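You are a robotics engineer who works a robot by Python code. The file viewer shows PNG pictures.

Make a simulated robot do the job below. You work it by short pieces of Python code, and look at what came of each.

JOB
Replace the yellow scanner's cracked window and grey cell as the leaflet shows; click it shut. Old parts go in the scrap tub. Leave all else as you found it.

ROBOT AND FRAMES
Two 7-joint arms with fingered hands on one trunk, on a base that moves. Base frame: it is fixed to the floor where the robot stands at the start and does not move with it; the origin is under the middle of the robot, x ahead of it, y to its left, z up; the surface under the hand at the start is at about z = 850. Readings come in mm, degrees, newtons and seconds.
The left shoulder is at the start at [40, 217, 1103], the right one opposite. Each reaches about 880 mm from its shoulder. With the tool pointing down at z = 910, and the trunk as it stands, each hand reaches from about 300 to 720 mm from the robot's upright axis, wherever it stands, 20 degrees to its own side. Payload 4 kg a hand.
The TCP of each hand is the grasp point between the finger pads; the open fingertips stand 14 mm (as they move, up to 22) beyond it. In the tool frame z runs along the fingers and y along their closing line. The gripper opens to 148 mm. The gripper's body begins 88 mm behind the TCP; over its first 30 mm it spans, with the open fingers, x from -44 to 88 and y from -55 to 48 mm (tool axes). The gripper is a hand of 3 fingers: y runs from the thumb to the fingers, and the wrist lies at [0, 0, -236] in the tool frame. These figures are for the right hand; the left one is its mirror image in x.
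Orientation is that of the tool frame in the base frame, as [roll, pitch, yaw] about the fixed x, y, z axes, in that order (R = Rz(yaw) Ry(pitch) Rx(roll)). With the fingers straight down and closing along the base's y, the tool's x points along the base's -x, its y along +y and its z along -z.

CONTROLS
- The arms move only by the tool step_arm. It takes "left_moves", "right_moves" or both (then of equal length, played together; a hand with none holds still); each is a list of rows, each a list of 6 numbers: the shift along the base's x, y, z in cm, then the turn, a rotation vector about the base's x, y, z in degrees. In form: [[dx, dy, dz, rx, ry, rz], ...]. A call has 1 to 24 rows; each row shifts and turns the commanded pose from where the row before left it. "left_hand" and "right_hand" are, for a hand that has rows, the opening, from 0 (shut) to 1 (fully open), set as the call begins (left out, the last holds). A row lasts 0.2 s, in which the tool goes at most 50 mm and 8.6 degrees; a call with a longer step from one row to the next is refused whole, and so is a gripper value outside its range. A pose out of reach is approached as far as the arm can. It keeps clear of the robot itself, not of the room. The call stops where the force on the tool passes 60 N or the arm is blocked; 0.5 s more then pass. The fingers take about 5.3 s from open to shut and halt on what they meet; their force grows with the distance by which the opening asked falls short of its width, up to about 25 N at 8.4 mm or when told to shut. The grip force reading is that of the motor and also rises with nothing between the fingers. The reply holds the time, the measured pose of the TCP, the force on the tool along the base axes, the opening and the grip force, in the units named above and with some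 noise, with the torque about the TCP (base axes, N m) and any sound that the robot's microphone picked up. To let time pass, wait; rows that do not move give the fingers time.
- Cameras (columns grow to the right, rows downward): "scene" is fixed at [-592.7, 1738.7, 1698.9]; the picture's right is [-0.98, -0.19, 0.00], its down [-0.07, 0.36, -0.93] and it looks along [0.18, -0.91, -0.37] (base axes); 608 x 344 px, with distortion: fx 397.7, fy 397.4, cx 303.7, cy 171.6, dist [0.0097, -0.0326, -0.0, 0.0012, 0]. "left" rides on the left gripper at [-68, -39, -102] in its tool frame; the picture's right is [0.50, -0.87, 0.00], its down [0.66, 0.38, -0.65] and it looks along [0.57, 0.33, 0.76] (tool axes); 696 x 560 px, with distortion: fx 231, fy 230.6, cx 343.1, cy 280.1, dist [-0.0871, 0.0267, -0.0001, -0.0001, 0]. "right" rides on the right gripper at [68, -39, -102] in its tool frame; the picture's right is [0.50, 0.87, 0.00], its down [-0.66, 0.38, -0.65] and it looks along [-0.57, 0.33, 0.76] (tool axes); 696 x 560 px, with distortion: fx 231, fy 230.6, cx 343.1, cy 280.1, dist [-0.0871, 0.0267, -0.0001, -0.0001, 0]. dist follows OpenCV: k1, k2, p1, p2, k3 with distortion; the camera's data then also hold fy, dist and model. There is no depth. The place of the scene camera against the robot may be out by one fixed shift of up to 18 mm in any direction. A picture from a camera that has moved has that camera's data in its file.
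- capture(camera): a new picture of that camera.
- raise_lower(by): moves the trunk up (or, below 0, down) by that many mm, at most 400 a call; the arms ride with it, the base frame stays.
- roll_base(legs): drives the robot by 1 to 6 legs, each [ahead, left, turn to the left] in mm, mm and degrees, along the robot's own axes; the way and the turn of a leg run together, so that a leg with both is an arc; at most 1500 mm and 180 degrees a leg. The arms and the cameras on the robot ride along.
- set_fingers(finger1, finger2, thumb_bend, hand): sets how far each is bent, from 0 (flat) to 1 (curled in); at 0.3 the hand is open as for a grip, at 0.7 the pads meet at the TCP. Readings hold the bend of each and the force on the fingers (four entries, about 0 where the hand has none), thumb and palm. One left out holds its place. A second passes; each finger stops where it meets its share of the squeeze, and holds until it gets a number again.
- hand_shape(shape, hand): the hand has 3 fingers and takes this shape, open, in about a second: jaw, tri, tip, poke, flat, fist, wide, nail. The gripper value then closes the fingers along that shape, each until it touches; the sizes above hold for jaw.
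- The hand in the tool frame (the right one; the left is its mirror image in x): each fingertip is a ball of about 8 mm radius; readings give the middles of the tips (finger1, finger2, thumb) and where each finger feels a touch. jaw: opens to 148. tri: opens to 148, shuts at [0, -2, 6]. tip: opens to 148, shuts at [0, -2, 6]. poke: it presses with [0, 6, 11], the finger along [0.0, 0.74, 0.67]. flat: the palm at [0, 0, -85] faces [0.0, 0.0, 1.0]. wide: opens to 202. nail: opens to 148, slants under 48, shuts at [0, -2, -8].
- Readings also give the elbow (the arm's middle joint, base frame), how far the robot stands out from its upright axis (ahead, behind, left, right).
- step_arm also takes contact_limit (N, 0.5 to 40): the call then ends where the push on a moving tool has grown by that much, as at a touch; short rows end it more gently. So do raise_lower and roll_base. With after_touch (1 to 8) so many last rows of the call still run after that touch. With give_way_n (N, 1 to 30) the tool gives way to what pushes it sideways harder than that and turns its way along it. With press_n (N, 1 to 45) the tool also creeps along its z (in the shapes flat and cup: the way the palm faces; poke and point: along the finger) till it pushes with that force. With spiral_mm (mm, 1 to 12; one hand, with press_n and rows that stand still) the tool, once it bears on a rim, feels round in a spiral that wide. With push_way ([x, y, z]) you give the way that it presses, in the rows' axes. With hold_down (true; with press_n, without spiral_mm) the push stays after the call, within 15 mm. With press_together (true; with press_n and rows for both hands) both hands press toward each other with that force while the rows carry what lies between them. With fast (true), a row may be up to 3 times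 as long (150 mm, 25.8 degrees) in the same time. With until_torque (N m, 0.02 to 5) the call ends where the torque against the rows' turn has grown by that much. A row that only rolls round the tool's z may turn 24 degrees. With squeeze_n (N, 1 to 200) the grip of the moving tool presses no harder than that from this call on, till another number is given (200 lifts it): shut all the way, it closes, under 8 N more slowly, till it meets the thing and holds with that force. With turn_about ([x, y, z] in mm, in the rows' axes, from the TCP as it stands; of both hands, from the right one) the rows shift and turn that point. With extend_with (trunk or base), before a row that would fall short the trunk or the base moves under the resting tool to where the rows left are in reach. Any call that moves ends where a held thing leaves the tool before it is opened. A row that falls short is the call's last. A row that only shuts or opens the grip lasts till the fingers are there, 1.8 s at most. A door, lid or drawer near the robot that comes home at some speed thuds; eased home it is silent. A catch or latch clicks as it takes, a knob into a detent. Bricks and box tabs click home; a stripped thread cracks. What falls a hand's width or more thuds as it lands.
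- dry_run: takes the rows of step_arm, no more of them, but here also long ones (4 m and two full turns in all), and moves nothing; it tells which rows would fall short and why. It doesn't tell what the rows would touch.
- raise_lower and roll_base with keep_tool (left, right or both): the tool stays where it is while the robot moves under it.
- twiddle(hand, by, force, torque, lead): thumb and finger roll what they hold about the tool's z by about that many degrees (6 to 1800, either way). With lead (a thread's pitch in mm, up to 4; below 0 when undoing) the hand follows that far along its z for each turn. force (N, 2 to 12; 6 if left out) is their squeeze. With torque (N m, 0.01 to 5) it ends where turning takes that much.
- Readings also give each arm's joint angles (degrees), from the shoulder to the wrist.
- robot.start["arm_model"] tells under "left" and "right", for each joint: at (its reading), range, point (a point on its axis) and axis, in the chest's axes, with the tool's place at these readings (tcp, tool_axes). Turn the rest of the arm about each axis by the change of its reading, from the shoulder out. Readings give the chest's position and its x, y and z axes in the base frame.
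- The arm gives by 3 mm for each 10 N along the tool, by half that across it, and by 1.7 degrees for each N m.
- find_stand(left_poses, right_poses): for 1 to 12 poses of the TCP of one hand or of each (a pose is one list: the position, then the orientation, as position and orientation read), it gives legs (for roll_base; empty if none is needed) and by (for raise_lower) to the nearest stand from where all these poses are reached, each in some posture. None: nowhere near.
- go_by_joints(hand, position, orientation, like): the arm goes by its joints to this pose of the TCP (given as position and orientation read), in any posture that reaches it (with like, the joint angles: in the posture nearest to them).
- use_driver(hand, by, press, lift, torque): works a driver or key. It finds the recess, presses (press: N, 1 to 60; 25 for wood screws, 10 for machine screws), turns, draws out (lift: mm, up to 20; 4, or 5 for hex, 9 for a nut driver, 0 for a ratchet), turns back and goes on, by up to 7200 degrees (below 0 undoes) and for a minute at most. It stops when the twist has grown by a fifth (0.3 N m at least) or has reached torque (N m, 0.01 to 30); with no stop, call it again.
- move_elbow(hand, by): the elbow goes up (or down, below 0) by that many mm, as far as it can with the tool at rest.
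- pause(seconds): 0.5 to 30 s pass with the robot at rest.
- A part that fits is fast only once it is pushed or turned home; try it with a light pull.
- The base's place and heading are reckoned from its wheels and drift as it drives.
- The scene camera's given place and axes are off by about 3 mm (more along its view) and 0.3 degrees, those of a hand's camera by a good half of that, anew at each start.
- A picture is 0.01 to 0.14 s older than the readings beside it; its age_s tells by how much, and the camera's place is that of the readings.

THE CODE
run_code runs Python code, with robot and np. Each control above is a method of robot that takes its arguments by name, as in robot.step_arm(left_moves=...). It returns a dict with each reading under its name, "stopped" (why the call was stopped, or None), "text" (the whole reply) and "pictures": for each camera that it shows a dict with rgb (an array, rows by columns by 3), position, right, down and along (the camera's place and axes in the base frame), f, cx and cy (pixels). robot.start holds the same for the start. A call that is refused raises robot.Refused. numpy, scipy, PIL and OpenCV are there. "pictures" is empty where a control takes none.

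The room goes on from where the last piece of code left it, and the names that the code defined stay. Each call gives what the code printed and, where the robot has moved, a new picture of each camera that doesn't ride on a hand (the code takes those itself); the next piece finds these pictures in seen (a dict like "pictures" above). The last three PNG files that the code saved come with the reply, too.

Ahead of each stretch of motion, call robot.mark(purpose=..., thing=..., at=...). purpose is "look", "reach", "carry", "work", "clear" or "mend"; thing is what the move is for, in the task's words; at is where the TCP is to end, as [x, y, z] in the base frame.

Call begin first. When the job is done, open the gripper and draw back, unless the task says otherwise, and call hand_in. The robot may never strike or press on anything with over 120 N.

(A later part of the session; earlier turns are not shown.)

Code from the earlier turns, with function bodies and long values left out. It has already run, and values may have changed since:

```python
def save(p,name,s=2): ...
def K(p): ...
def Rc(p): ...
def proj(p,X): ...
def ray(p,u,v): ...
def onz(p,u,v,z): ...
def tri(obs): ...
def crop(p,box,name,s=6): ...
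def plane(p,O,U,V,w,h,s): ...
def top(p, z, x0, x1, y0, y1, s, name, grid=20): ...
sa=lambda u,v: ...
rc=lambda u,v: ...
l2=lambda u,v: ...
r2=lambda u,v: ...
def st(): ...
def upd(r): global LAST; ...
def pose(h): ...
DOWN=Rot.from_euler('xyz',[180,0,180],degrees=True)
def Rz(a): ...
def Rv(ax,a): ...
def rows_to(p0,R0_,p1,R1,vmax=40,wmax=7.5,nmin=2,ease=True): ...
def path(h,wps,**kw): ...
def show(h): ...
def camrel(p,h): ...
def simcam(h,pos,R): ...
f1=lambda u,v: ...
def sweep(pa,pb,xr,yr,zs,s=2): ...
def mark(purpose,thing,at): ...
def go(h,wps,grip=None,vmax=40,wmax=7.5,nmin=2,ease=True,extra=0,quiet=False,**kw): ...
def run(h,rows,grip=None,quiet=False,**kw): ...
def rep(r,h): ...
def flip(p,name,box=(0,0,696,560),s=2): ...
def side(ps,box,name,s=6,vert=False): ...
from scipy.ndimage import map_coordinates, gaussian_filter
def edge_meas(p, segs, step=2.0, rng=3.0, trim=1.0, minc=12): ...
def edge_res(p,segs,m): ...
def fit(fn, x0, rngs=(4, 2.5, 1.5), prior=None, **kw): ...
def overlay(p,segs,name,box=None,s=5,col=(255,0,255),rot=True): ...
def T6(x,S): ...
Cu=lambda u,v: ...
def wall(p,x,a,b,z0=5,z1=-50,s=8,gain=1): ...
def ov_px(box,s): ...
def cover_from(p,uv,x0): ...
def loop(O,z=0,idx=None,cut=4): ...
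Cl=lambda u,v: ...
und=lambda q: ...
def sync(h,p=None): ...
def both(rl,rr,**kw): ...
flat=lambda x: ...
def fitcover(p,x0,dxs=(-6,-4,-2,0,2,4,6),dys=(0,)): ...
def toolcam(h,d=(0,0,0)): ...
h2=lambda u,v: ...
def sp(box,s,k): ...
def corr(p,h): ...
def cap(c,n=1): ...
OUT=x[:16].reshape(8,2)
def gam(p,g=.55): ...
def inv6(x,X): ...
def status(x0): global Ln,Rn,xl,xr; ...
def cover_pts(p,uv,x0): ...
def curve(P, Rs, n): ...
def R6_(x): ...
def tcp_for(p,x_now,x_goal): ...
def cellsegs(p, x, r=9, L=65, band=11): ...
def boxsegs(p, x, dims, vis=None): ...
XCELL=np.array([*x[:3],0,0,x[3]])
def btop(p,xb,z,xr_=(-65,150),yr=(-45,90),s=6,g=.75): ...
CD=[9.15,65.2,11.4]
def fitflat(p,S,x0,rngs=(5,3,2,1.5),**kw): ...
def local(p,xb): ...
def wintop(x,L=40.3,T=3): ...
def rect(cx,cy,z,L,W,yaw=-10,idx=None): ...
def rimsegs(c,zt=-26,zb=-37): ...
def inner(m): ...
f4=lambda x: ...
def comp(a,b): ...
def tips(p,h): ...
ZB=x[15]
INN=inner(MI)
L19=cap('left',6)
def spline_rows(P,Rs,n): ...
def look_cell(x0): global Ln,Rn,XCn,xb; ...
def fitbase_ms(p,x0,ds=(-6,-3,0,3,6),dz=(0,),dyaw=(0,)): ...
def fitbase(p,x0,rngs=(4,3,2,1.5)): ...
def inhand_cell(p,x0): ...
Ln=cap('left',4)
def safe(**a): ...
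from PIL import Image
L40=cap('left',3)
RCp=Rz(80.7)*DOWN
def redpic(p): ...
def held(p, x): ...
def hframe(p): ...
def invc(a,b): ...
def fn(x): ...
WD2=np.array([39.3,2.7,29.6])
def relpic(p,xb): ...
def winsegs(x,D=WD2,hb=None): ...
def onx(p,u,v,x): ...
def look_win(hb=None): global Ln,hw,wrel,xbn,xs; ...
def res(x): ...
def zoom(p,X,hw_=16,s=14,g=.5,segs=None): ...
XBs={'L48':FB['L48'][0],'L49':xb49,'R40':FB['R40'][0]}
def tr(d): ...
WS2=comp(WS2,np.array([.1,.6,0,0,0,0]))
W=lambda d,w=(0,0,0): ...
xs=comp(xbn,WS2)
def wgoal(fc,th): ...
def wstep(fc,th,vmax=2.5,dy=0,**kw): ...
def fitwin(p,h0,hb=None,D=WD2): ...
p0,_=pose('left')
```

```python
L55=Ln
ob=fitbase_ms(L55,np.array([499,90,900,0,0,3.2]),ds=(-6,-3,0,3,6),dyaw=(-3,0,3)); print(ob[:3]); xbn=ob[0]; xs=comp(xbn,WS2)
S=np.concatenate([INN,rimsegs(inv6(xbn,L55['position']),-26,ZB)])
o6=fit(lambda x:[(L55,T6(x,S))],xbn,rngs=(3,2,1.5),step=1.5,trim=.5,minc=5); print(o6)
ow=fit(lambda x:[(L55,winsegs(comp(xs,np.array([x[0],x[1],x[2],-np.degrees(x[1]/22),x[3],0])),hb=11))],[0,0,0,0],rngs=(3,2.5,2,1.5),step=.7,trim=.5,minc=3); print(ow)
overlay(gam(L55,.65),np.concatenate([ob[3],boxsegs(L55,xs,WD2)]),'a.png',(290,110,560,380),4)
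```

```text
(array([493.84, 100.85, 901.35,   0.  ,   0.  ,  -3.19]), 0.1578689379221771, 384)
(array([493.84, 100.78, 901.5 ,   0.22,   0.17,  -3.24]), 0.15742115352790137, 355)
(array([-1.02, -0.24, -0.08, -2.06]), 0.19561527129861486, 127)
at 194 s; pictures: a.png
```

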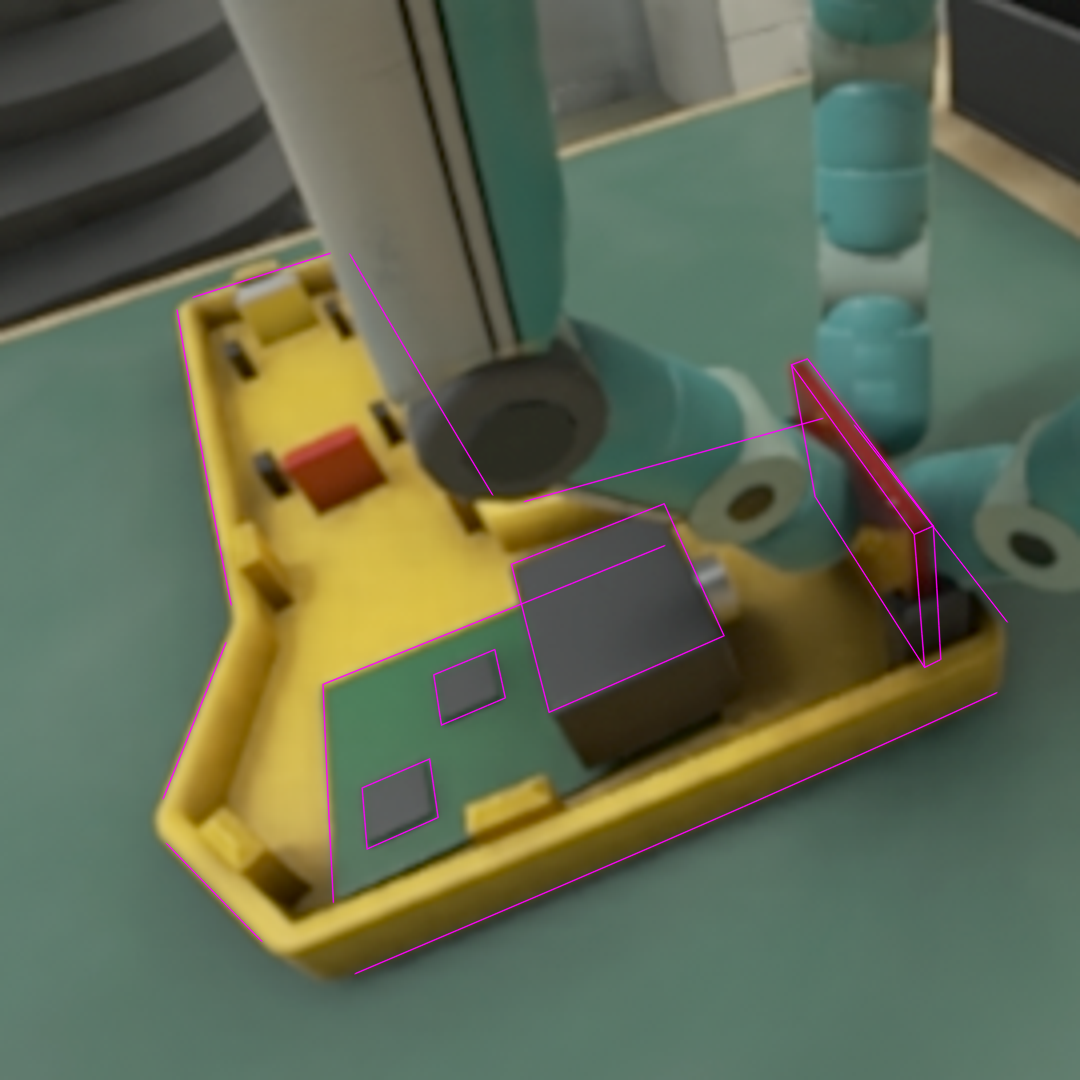

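```python
Rs_=R6_(xs); sync('left',L55); p0,R0_=pose('left'); print(inv6(xs,tips(L55,'left')))
Rg=Rz(xs[5])*DOWN
pg=T6(xs,np.array([-.5,-5.5,20.]))
mark('work','new window',pg-[0,0,6])
r=upd(robot.set_fingers(thumb_bend=.655,hand='left')); rep(r,'left')
rows=[W([0,1.5,1]),W([0,1.2,4]),W([0,0,7]),W([0,0,7])]
p1=p0+np.sum(rows,0)[:3]*10
rows+=spline_rows([p1,p1*.7+pg*.3+[0,0,4],pg],[R0_,Rg],3)
r=run('left',rows)
def look_seat():
    global Ln,xbn,xs,Rs_
    Ln=cap('left',10); ob=fitbase_ms(Ln,xbn,ds=(-3,0,3),dyaw=(-2,0,2)); xbn=ob[0]; xs=comp(xbn,WS2); Rs_=R6_(xs); print(ob[:3])
    g=lambda x:comp(xs,np.array([x[0],x[1],x[2],-np.degrees(x[1]/22),x[3],0]))
    ow=fit(lambda x:[(Ln,boxsegs(Ln,g(x),[39.3,2.7,29.6],vis=[60,-40,100]))],[0,0,0,0],rngs=(2.5,2,1.5),step=.7,trim=.5,minc=3); print(ow)
    print('tips',inv6(xs,tips(Ln,'left')))
    bx=(305,165,385,290)
    Image.fromarray(np.hstack([overlay(gam(Ln,.6),S,None,bx,8) for S in(boxsegs(Ln,xs,WD2),np.zeros((0,2,3)))])).save('a.png')
look_seat()
```

```text
[[  8.56   7.56 -11.03]
 [-12.21   7.68  -6.48]
 [ -0.33  -7.57  -9.22]]
time_s: 195.1 | position: [609.4, 162.9, 893.6] | orientation: [-179.8, -9.7, 170.3] | force: [-0.1, -0.8, 0.4] | mean force: [0.11, 0.09, -0.03] | wrist_torque: [0.02, 0.02, 0.01] | grip_width: 8.4 | finger_force: 0.0 | shape: fingers | bend: [0.68, 0.68, 0.65] | finger forces: [0.1, 0.1, 0.0, 0.0, 0.0, 0.0] | fingertips: [[-10.8, 3.1, 5.3], [10.2, 5.7, 6.1], [0.6, -17.6, 6.2]] | joint angles: [97.5, 16.2, -102.9, 51.9, -112.3, 115.9, -104.0] | elbow: [398.3, 290.0, 1141.7] | chest position: [6.8, -0.7, 1101.3]
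time_s: 197.0 | position: [606.3, 156.3, 916.0] | orientation: [179.9, -0.1, 167.2] | force: [0.4, 0.1, 0.6] | wrist_torque: [0.0, 0.03, -0.01] | grip_width: 8.5 | finger_force: 0.0 | shape: fingers | bend: [0.69, 0.68, 0.65] | finger forces: [0.0, 0.0, 0.0, 0.1, 0.1, 0.0] | fingertips: [[-10.9, 2.8, 4.9], [10.2, 5.7, 6.1], [0.6, -17.6, 6.2]] | joint angles: [99.4, 23.0, -98.2, 68.7, -115.2, 108.0, -92.5] | elbow: [384.1, 333.6, 1150.2] | left joints allow a turn about the tool's z of: [80.0, -280.0] | chest position: [6.6, -0.5, 1101.3]
(array([490.68,  99.02, 900.52,   0.  ,   0.  ,  -3.9 ]), 0.10552820682838898, 406)
(array([-0.48,  0.1 , -0.33, -0.95]), 0.29917697482217537, 183)
tips [[ 10.07   1.66  16.12]
 [-11.07   4.26  15.04]
 [ -1.15 -18.9   14.83]]
at 197 s; pictures: scene, a.png
```

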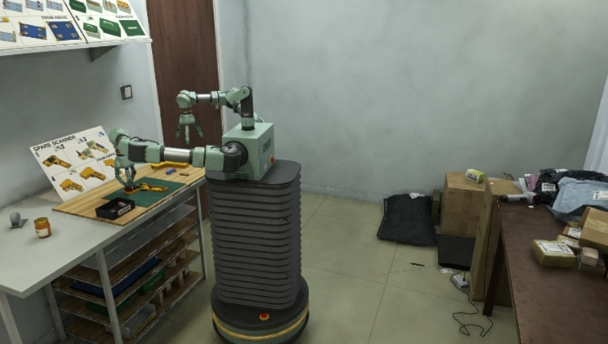

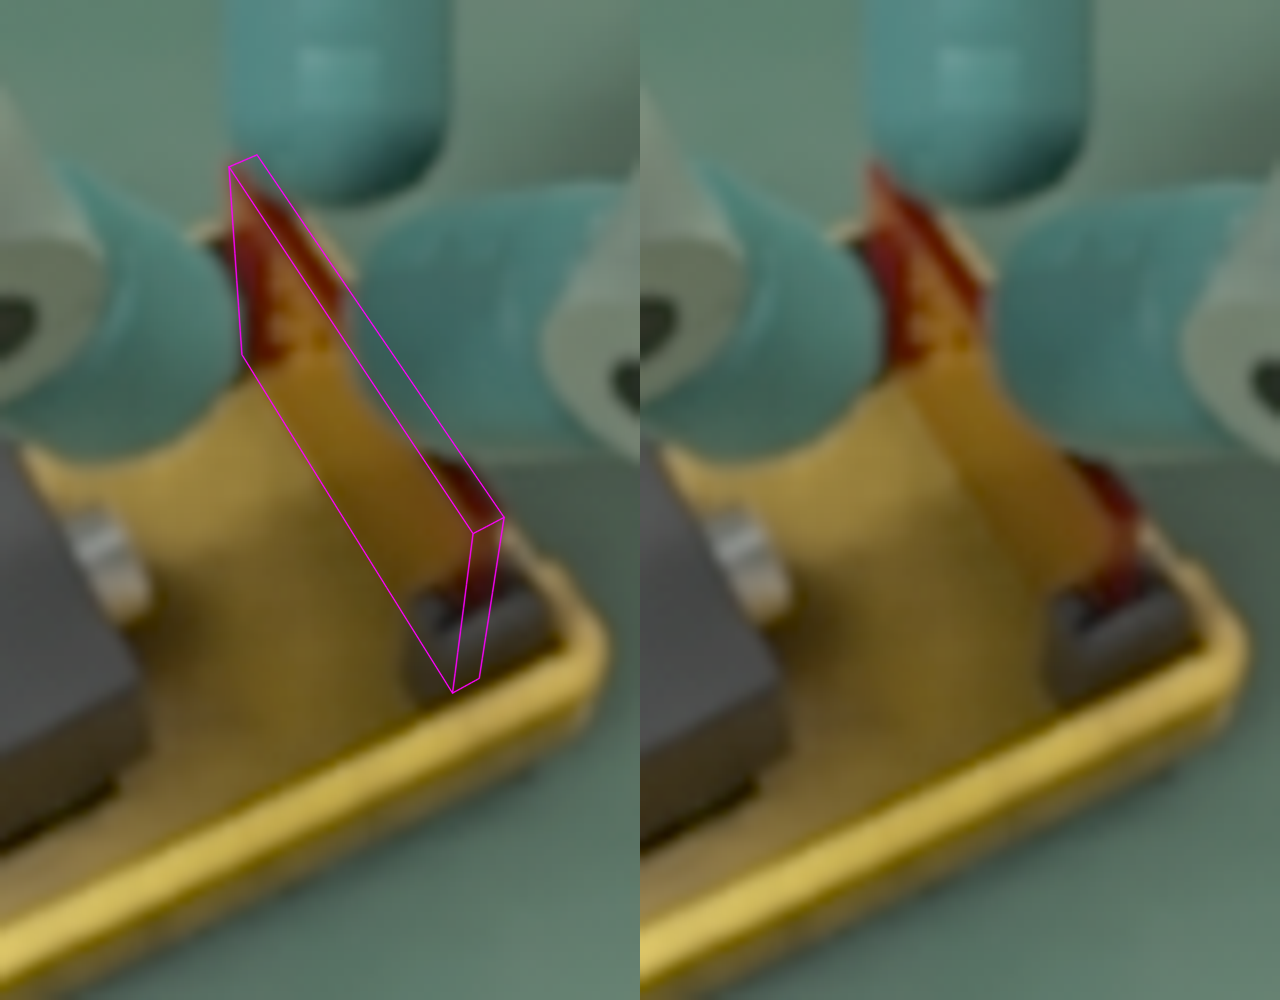

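```python
r=run('left',[W([.4,-2.4,-2.5])]+[W([0,0,-1.5])]*2+[W([0,0,-1])]*7,contact_limit=9)
look_seat()
```

```text
time_s: 199.4 | position: [606.8, 152.4, 912.4] | orientation: [180.0, -0.2, 167.2] | force: [0.3, -0.1, 3.6] | wrist_torque: [0.04, 0.02, 0.0] | grip_width: 8.3 | finger_force: 1.5 | shape: fingers | bend: [0.69, 0.69, 0.65] | finger forces: [0.1, 2.7, 0.0, 0.0, 0.0, 0.1] | fingertips: [[-10.9, 2.8, 4.9], [10.2, 5.7, 6.1], [0.6, -17.6, 6.2]] | touch: [-, [9.1, 4.5, 14.7], -] | joint angles: [99.0, 22.7, -98.2, 68.7, -115.1, 107.6, -92.0] | elbow: [383.5, 331.2, 1153.8] | left joints allow a turn about the tool's z of: [80.0, -280.0] | chest position: [6.6, -0.7, 1101.3] | stopped in row 10 (left hand): the force on the tool changed by as much as was asked; the commanded pose now lies on the row's line, as far along as the tool got
(array([490.83,  98.8 , 900.62,   0.  ,   0.  ,  -3.97]), 0.10629087460979592, 390)
(array([-0.06, -0.02, -0.14,  0.56]), 0.39406556053453695, 119)
tips [[ 10.46  -1.17  12.17]
 [-10.68   1.42  11.1 ]
 [ -0.74 -21.73  10.87]]
at 199 s; pictures: scene, a.png
```

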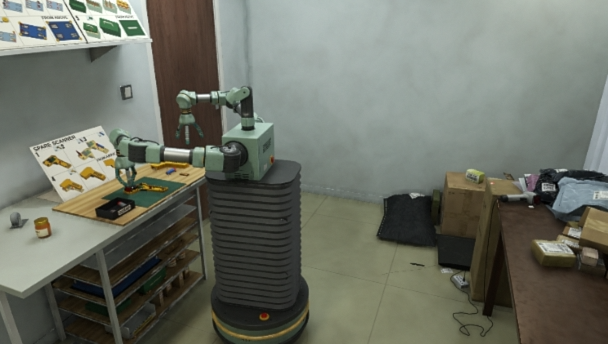

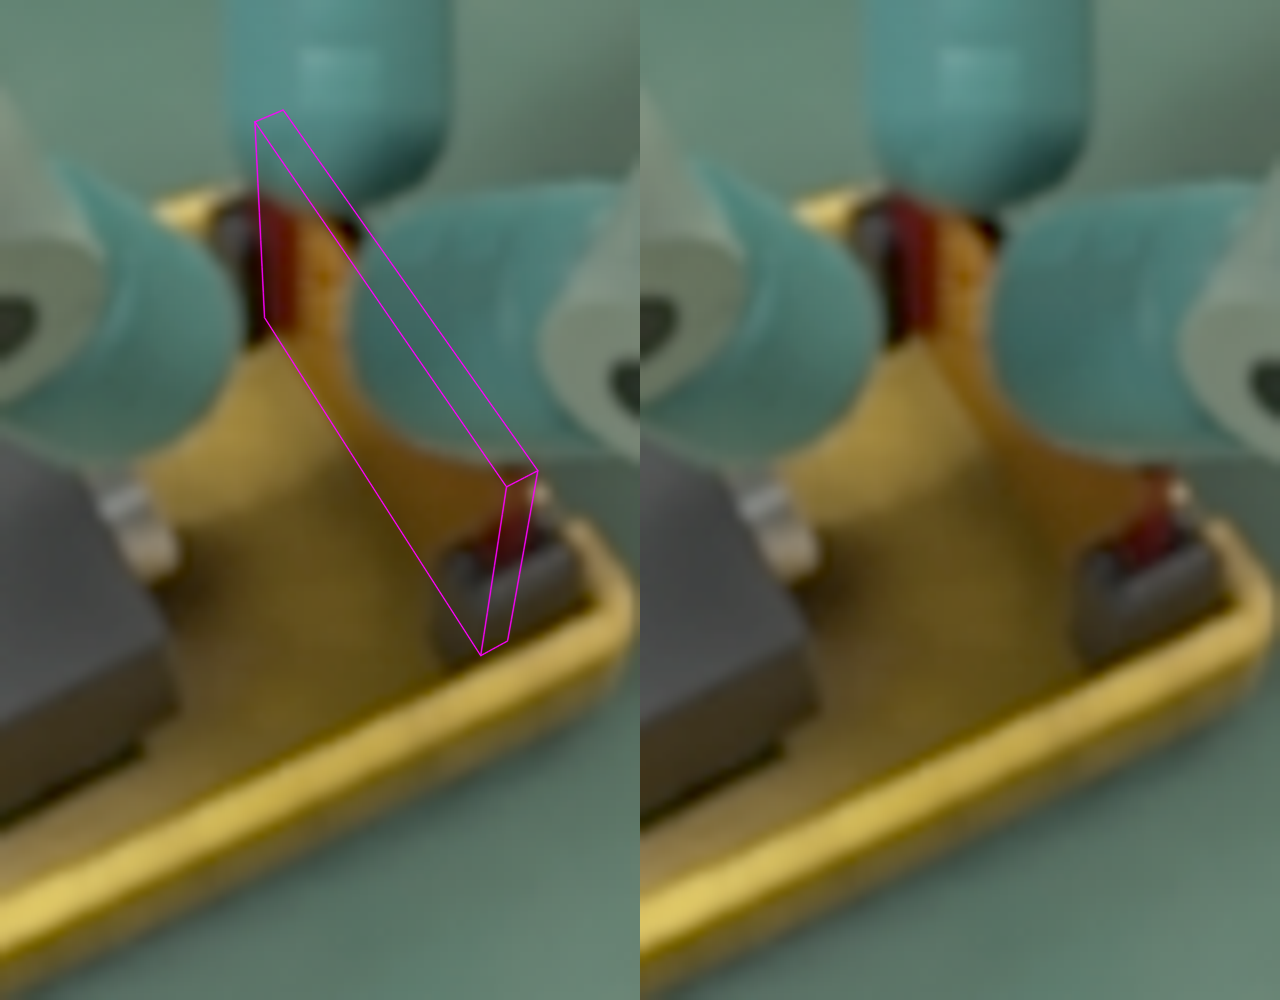

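```python
L56=Ln; XB=xbn.copy()
def virt(p,pos,R):
    D=R*p['R'].inv(); q=dict(p); q['position']=np.array(pos)+D.apply(p['position']-p['tcp'])
    for k in('right','down','along'): q[k]=D.apply(p[k])
    q['tcp']=np.array(pos,float); q['R']=R; return q
SH=np.concatenate([T6(XB,loop(OUT,-26,cut=0)),T6(XB,loop(OUT,0,cut=0)),wintop(xs)])
ims=[]
for pos,yaw in(((600,320,950),45),((610,300,935),60),((560,320,950),60),((620,280,950),20)):
    ims.append(overlay(virt(L56,pos,Rz(yaw)*DOWN),SH,None,(0,0,696,560),1))
    print(robot.dry_run(left_moves=[[float(v) for v in x] for x in rows_to(*pose('left'),pos,Rz(yaw)*DOWN)])['text'].split('\n')[0])
Image.fromarray(np.vstack([np.hstack(ims[:2]),np.hstack(ims[2:])])).save('a.png')
```

```text
every row is in reach
every row is in reach
every row is in reach
every row is in reach
at 199 s; pictures: scene, a.png
```

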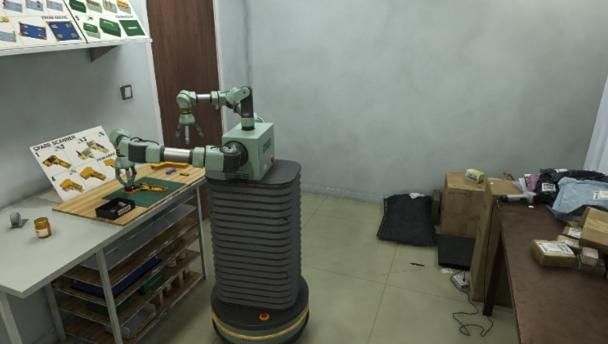

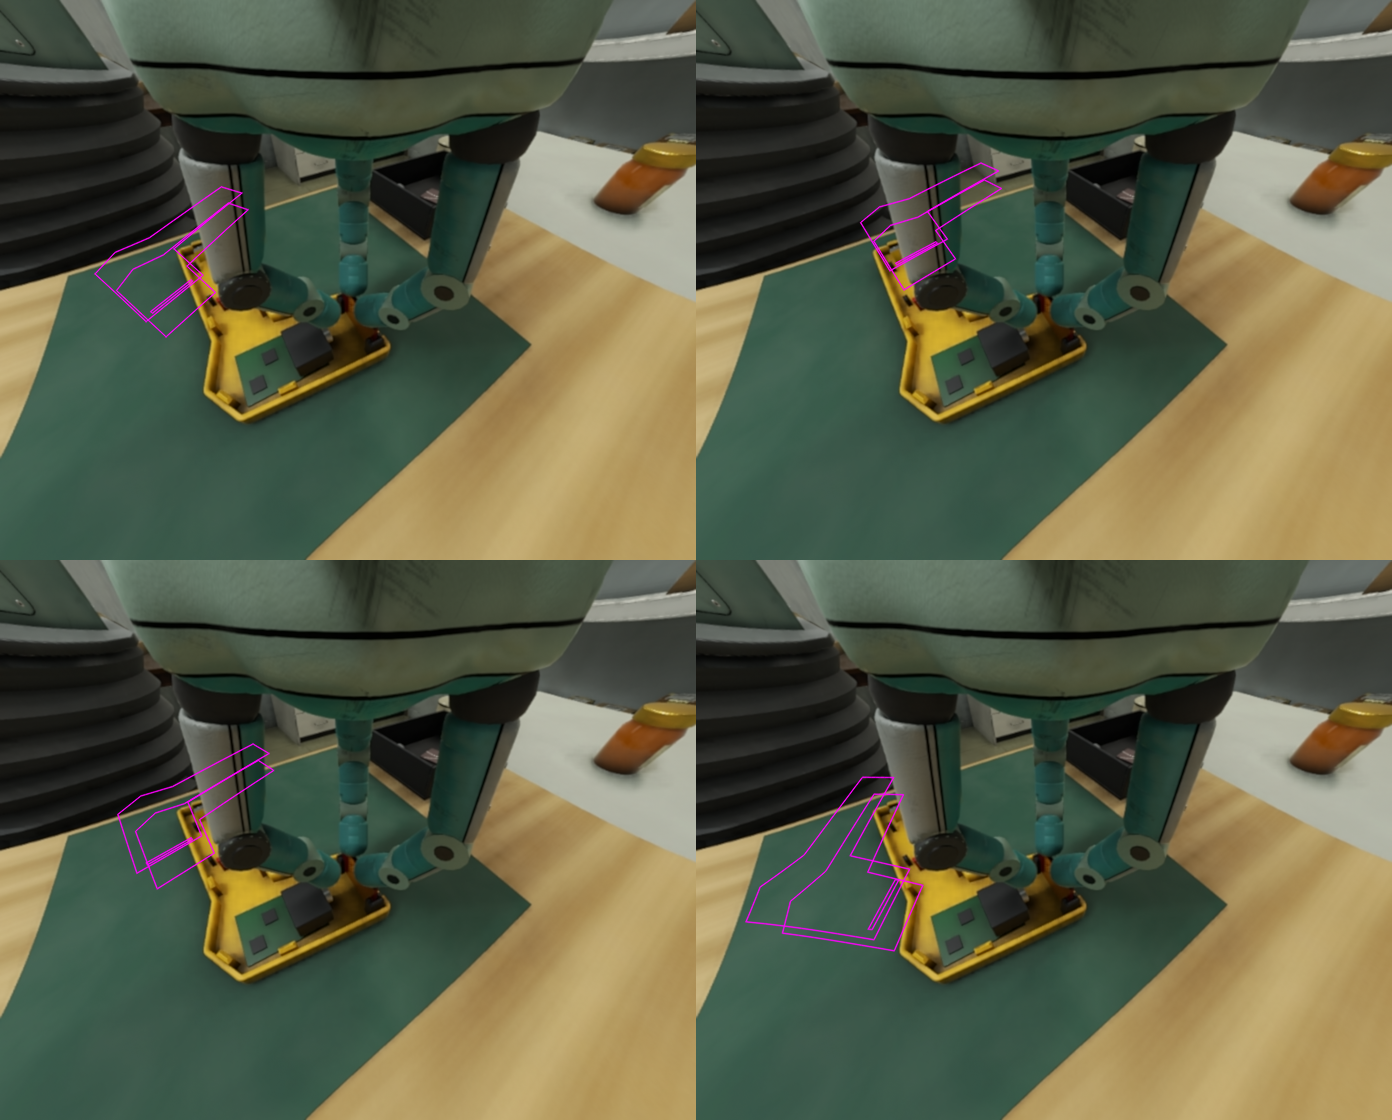

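```python
sync('left',L56); pl,Rl=pose('left'); sync('right'); pr,Rr=pose('right')
pc=XCELL[:3]+RCp.apply([0,6,0]); print(pc)
mark('reach','new cell',[*pc[:2],868])
r=upd(robot.hand_shape(shape='nail',hand='right'))
rl=[[0,0,.6,0,0,0],[0,0,1.4,0,0,0]]+spline_rows([pl+[0,0,20],[611,200,948],[620,285,945]],[Rl,Rz(18)*DOWN],8)
rr=spline_rows([pr,[532,-230,975],[*(pc[:2]+[0,-15]),930],[*pc[:2],905]],[Rr,RCp],14)
r=safe(**both(rl,rr,right_hand=.225)); rep(r,'right')
R57=cap('right',6); L57=cap('left',8)
o=fit(lambda x:[(R57,cellsegs(R57,np.array([x[0],x[1],x[3],0,0,x[2]]),*CD))],[*XCELL[:2],XCELL[5],XCELL[2]],rngs=(4,3,2,1.5),step=1.2,trim=.5); print(o)
overlay(gam(R57,.75),cellsegs(R57,XCELL,*CD),'a.png',(200,130,490,380),4)
ob=fitbase_ms(L57,XB,ds=(-3,0,3)); print(ob[:3])
overlay(gam(L57,.65),np.concatenate([ob[3],boxsegs(L57,comp(ob[0],WS2),WD2)]),'b.png',None,5)
```

```text
[ 533.58 -135.16  869.82]
time_s: 204.7 | position: [533.8, -138.6, 905.9] | orientation: [-179.9, 0.0, -99.0] | force: [-0.3, 0.2, -0.1] | wrist_torque: [-0.02, 0.0, 0.01] | grip_width: 34.6 | finger_force: 0.1 | shape: nail | bend: [0.66, 0.66, 0.54] | finger forces: [0.1, 0.0, 0.0, 0.1, 0.0, 0.0] | fingertips: [[21.2, 12.2, -8.1], [-20.2, 11.6, -7.5], [0.6, -26.1, -8.0]] | joint angles: [102.9, 28.6, -102.7, 91.6, -110.1, 100.2, 39.3] | elbow: [366.3, -365.0, 1168.1] | left joints allow a turn about the tool's z of: [90.0, -270.0] | right joints allow a turn about the tool's z of: [160.0, -210.0] | chest position: [6.6, 0.6, 1101.0]
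(array([ 539.9 , -135.65,  -99.58,  871.7 ]), 0.14455785665214407, 113)
(array([491.83, 100.51, 902.22,   0.  ,   0.  ,  -3.8 ]), 0.2546768374336659, 404)
at 205 s; pictures: scene, a.png, b.png
```

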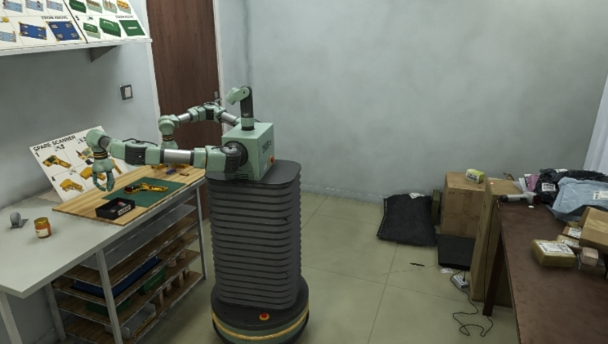

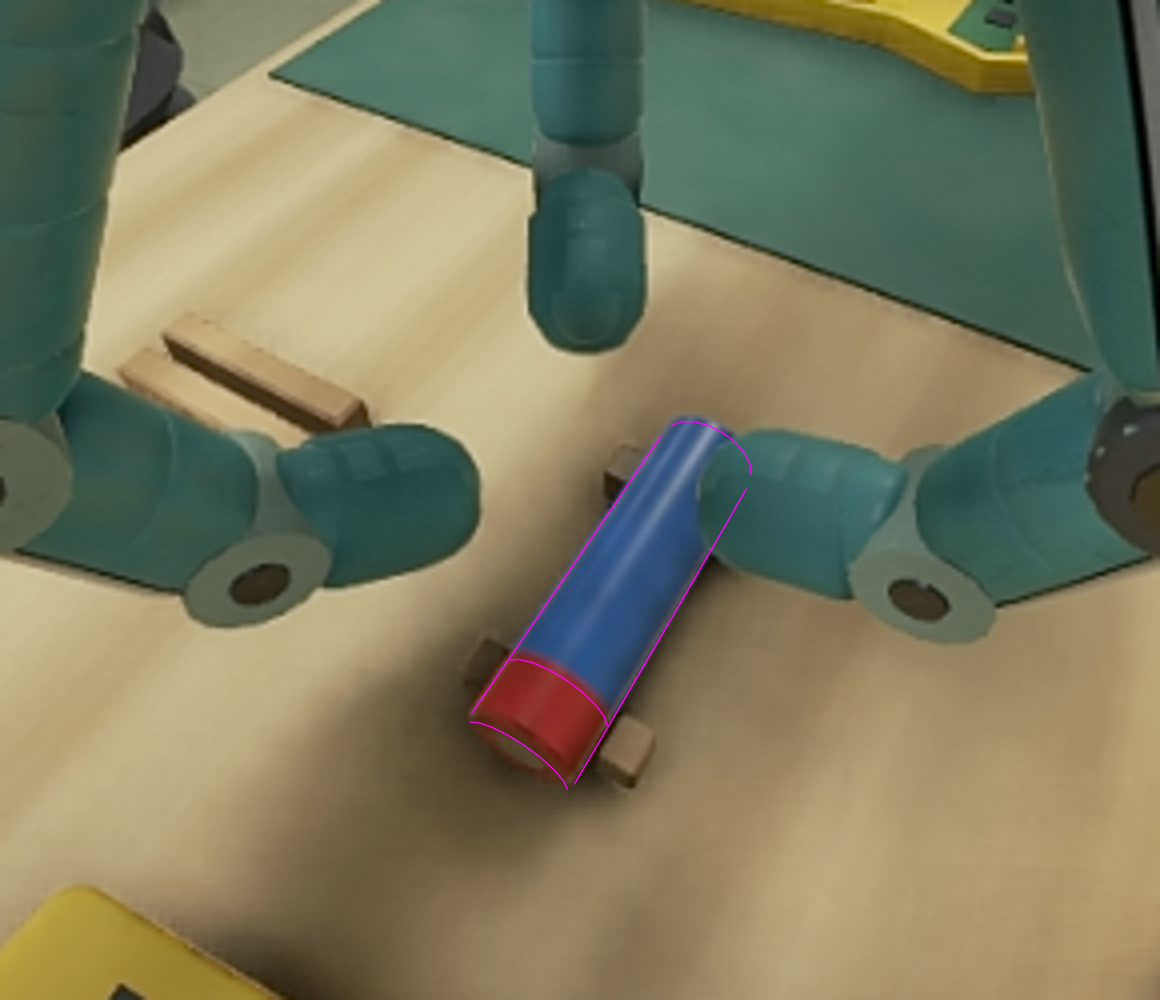

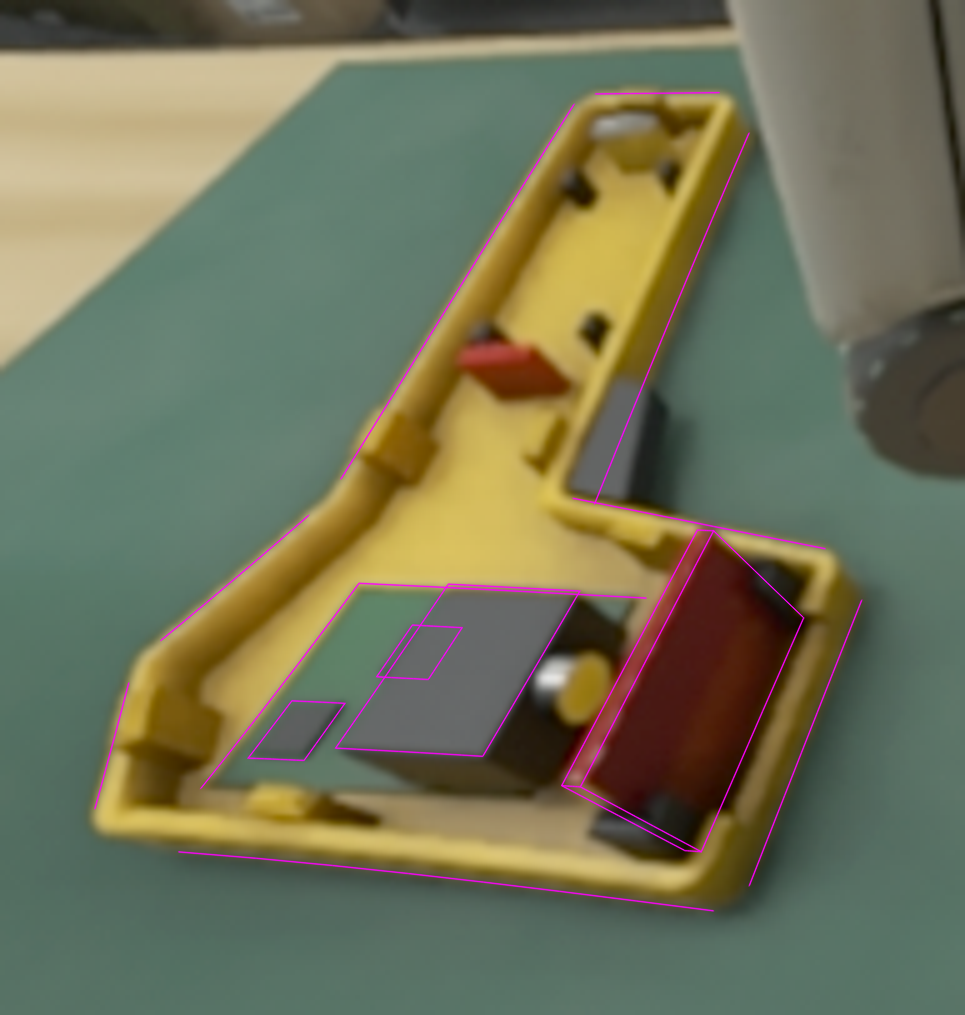

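```python
print('old cell in hand',inhand_cell(L40,[*(L40['tcp']+L40['R'].apply([0,-6,-1])),-9,0]))
XBs['L57']=ob[0]; XBs['L56']=XB.copy(); XBs['L55']=np.array([493.84,100.85,901.35,0,0,-3.19])
def zoom2(p,X,hw_=20,s=9):
    u,v=proj(p,X); bx=(int(u-hw_),int(v-hw_),int(u-hw_)+2*hw_,int(v-hw_)+2*hw_)
    q=dict(p); a=p['rgb'].astype(float); a=a+.8*(a-gaussian_filter(a,(1.3,1.3,0))); q['rgb']=(255*np.clip(a/230,0,1)**.7).astype(np.uint8)
    return overlay(q,np.zeros((0,2,3)),None,bx,s),bx
NM=('L48','L55','L57','R40'); Fz={}
rowsI=[]
for k,X in(('r',[32,0,-26.]),('s',[-33,0,-26.])):
    ims=[]
    for nm in NM:
        im,bx=zoom2(globals()[nm],T6(XBs[nm],np.array(X))); ims.append(im); Fz[nm,k]=ov_px(bx,9)
    rowsI.append(np.hstack(ims))
Image.fromarray(np.vstack(rowsI)).save('a.png')
Q={nm:relpic(globals()[nm],XBs[nm]) for nm in NM}
flip(gam(L19,.7),'b.png',(200,100,500,380),4)
```

```text
old cell in hand (array([537.17, 344.39, 894.85,  -8.87,   0.26]), array([ 3.54, -6.27,  1.27]), (0.19552610936130024, 98))
at 205 s; pictures: a.png, b.png
```

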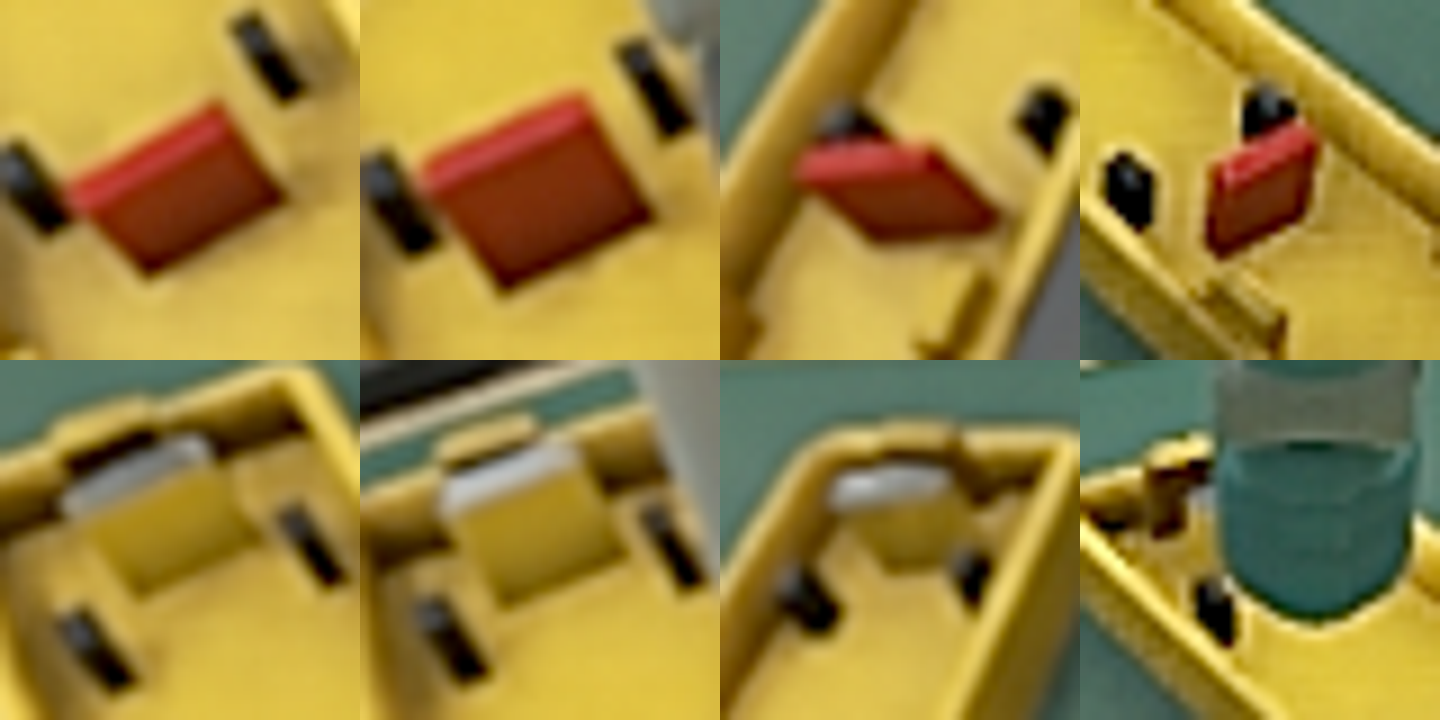

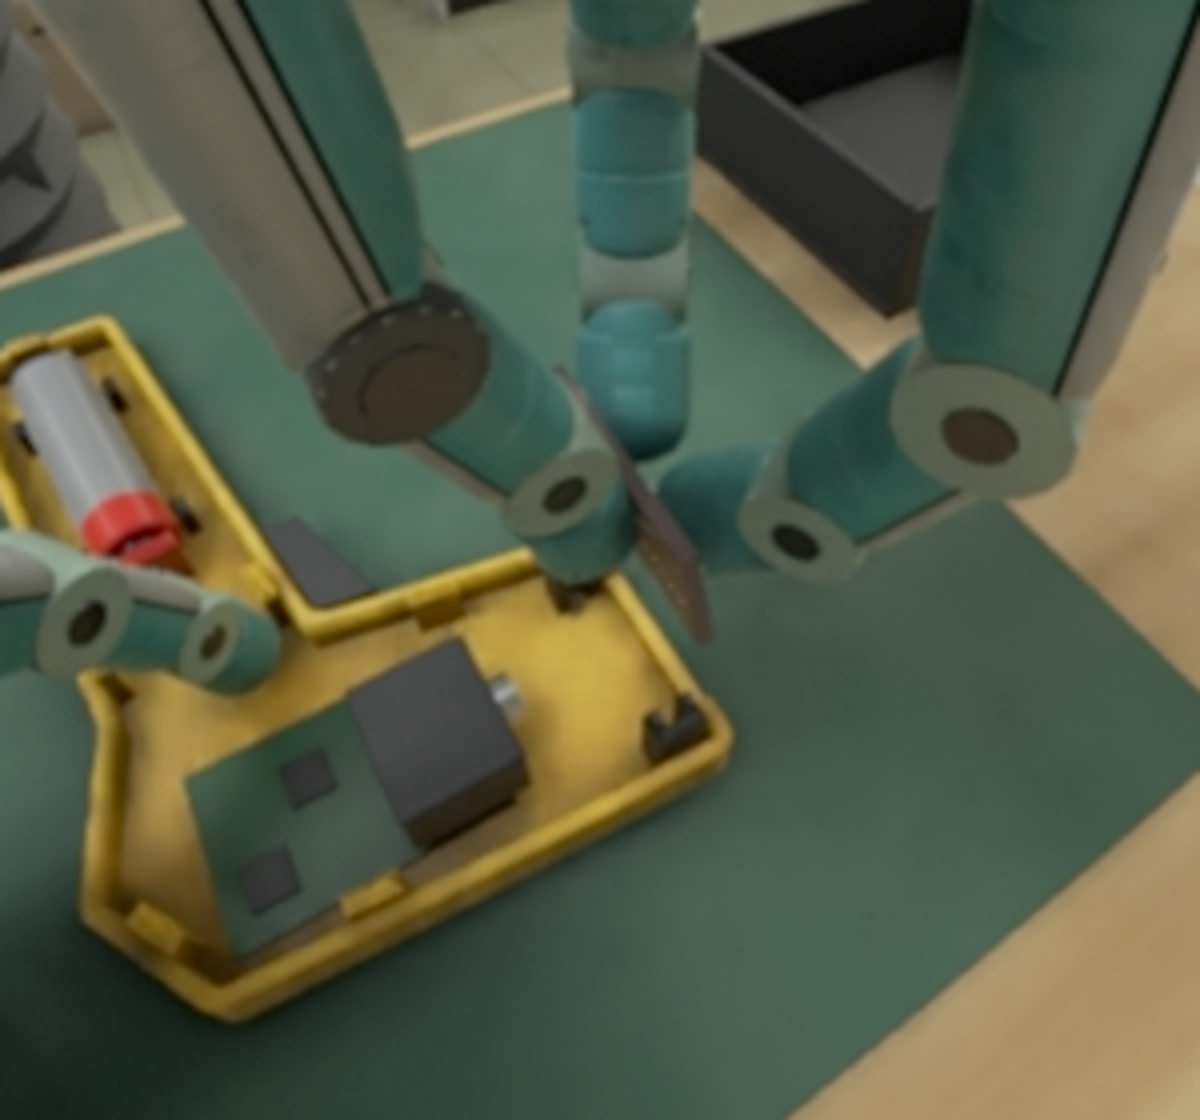

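```python
def tr(k,d): return tri([(Q[n],*Fz[n,k](*q)) for n,q in d.items()])
print('red foot -y',tr('r',{'L48':(150,278),'L55':(145,297),'L57':(160,243),'R40':(142,260)}))
print('red foot +y',tr('r',{'L48':(287,197),'L55':(297,217),'L57':(282,222),'R40':(230,200)}))
print('red top -y',tr('r',{'L48':(74,203),'L55':(65,183),'L57':(80,168),'R40':(140,185)}))
print('red top +y',tr('r',{'L48':(222,112),'L55':(226,103),'L57':(208,160),'R40':(237,130)}))
for z in(-33.2,-34):
  print('silver foot',[onz(Q[n],*Fz[n,'s'](*q),z) for n,q in(('L48',(140,240)),('L48',(258,178)),('L55',(142,248)),('L55',(272,192)),('L57',(165,213)))])
  print('red foot',[onz(Q[n],*Fz[n,'r'](*q),z) for n,q in(('L48',(150,278)),('L48',(287,197)),('L55',(145,297)),('L55',(297,217)),('L57',(160,243)))])
print('guide tops',tr('r',{'L48':(15,165),'L55':(22,175),'R40':(45,170)}),tr('r',{'L48':(250,28),'L55':(275,55),'L57':(320,105),'R40':(185,100)}),tr('s',{'L48':(77,263),'L55':(75,250),'L57':(75,220),'R40':(133,232)}))
```

```text
red foot -y (array([ 34.95,  -6.24, -34.41]), [array([-0.1, -0.1]), array([-0.3,  0.3]), array([ 0.3, -0.3]), array([0.3, 0.2])])
red foot +y (array([ 34.84,   7.56, -33.42]), [array([-0.6,  1. ]), array([-0.6,  1. ]), array([ 1. , -0.5]), array([ 0.6, -0.7])])
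red top -y (array([ 33.84,  -6.97, -21.94]), [array([-0.1, -0.1]), array([ 0.2, -0.3]), array([-0.1, -0.3]), array([0.1, 0.6])])
red top +y (array([ 34.43,   7.06, -20.99]), [array([-0.9, -0.2]), array([-0.7,  0.1]), array([0.9, 0.5]), array([ 0.5, -0.1])])
silver foot [array([-33.4,  -6.2, -33.2]), array([-34.11,   6.81, -33.2 ]), array([-33.31,  -6.55, -33.2 ]), array([-33.74,   7.27, -33.2 ]), array([-33.35,  -5.49, -33.2 ])]
red foot [array([ 35.76,  -6.08, -33.2 ]), array([ 35.62,   6.86, -33.2 ]), array([ 36.72,  -6.24, -33.2 ]), array([ 35.91,   6.89, -33.2 ]), array([ 35.63,  -4.94, -33.2 ])]
silver foot [array([-34.39,  -6.33, -34.  ]), array([-35.1 ,   6.75, -34.  ]), array([-34.86,  -6.72, -34.  ]), array([-35.3,   7.2, -34. ]), array([-34.37,  -6.32, -34.  ])]
red foot [array([ 35.11,  -6.21, -34.  ]), array([ 34.98,   6.79, -34.  ]), array([ 35.65,  -6.41, -34.  ]), array([ 34.83,   6.82, -34.  ]), array([ 34.92,  -5.76, -34.  ])]
guide tops (array([ 21.7 , -11.04, -27.29]), [array([ 0., -0.]), array([-0. , -0.1]), array([0. , 0.1])]) (array([ 21.57,  11.4 , -27.23]), [array([-0.3, -0.6]), array([-0.5, -0.2]), array([0.3, 0.6]), array([0.1, 0.1])]) (array([-25.62, -10.98, -26.68]), [array([-0.5, -0.4]), array([-0.1, -0. ]), array([ 0.2, -0. ]), array([0.3, 0.4])])
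at 205 s; pictures: none, as the robot has not moved
```

```python
XC=np.array([539.7,-135.2,870.7,0,0,-99.4]); RCp=Rz(80.6)*DOWN
sync('right',R57); pc=XC[:3]+RCp.apply([0,6.3,-.3])
rows=path('right',[(pc+[0,0,16],RCp)],vmax=9,ease=False)
r=run('right',rows+[[0,0,-.4,0,0,0]]*3+[[0,0,-.2,0,0,0]]*2,contact_limit=3)
R58=cap('right',6)
o=fit(lambda x:[(R58,cellsegs(R58,np.array([x[0],x[1],x[3],0,0,x[2]]),*CD))],[*XC[:2],XC[5],XC[2]],rngs=(4,3,2,1.5),step=1.2,trim=.5); print(o,R58['R'].inv().apply(o[0][[0,1,3]]-R58['tcp']))
overlay(gam(R58,.75),cellsegs(R58,XC,*CD),'a.png',(220,150,470,380),4)
```

```text
time_s: 206.9 | position: [532.3, -134.2, 870.1] | orientation: [-179.9, -0.1, -99.5] | force: [-0.3, -1.0, 0.5] | wrist_torque: [0.05, 0.01, 0.01] | grip_width: 34.6 | finger_force: 0.1 | shape: nail | bend: [0.66, 0.66, 0.54] | finger forces: [0.0, 0.5, 0.0, 0.0, 0.0, 0.0] | fingertips: [[21.2, 12.2, -8.1], [-20.2, 11.6, -7.5], [0.6, -26.1, -8.0]] | touch: [-, [-18.9, 6.1, -0.2], -] | joint angles: [99.1, 28.3, -103.2, 92.1, -112.1, 97.0, 42.3] | elbow: [374.9, -364.3, 1148.2] | right joints allow a turn about the tool's z of: [160.0, -210.0] | chest position: [6.5, 0.6, 1101.0]
(array([ 539.41, -136.58,  -99.56,  870.32]), 0.2528760166259478, 122) [ 1.38 -7.32 -0.81]
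at 207 s; pictures: scene, a.png
```

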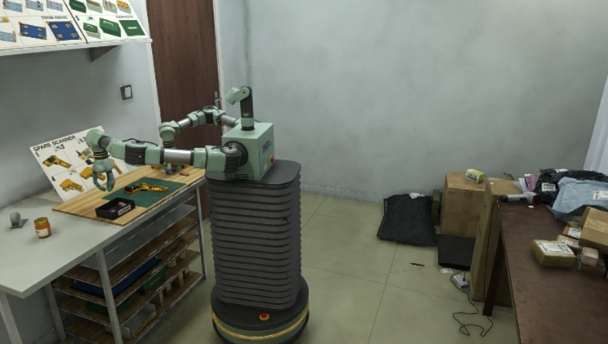

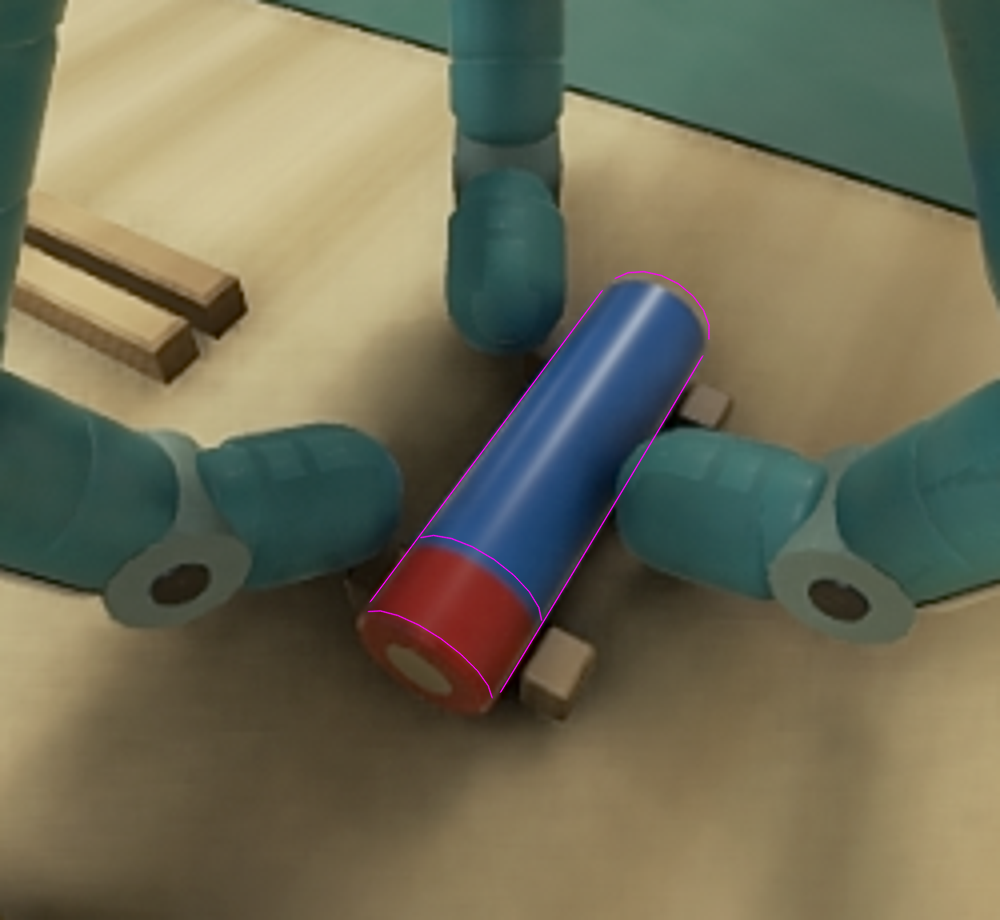

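```python
r=run('right',[[*(RCp.apply([.5,-.6,-.9])/10),0,0,0]]+[[0]*6]*9,grip=.1,squeeze_n=5)
R59=cap('right',6); print(inhand_cell(R59,[*XC[:3],XC[5],0]))
flip(gam(R59,.75),'a.png',(220,150,470,380),4)
```

```text
time_s: 208.9 | position: [534.0, -134.8, 870.7] | orientation: [-179.9, -0.1, -99.5] | force: [0.1, 0.1, -0.2] | mean force: [0.31, 0.03, 0.01] | wrist_torque: [-0.03, -0.03, -0.02] | grip_width: 22.1 | finger_force: 4.8 | shape: nail | bend: [0.71, 0.71, 0.56] | finger forces: [2.3, 1.9, 0.0, 0.1, 4.2, 0.0] | fingertips: [[12.3, 9.5, -8.9], [-12.9, 8.5, -10.1], [0.4, -19.8, -7.6]] | touch: [[10.8, 3.0, -1.9], [-11.3, 3.0, -1.6], [-1.1, -15.4, -1.9]] | joint angles: [99.2, 28.3, -103.2, 91.8, -112.0, 97.2, 42.0] | elbow: [370.0, -363.4, 1149.0] | right joints allow a turn about the tool's z of: [160.0, -210.0] | chest position: [6.6, 0.6, 1101.0]
(array([ 539.28, -135.11,  872.11,  -99.36,   -1.2 ]), array([ 1.04, -6.5 ,  0.06]), (0.10523005232191952, 101))
at 209 s; pictures: scene, a.png
```

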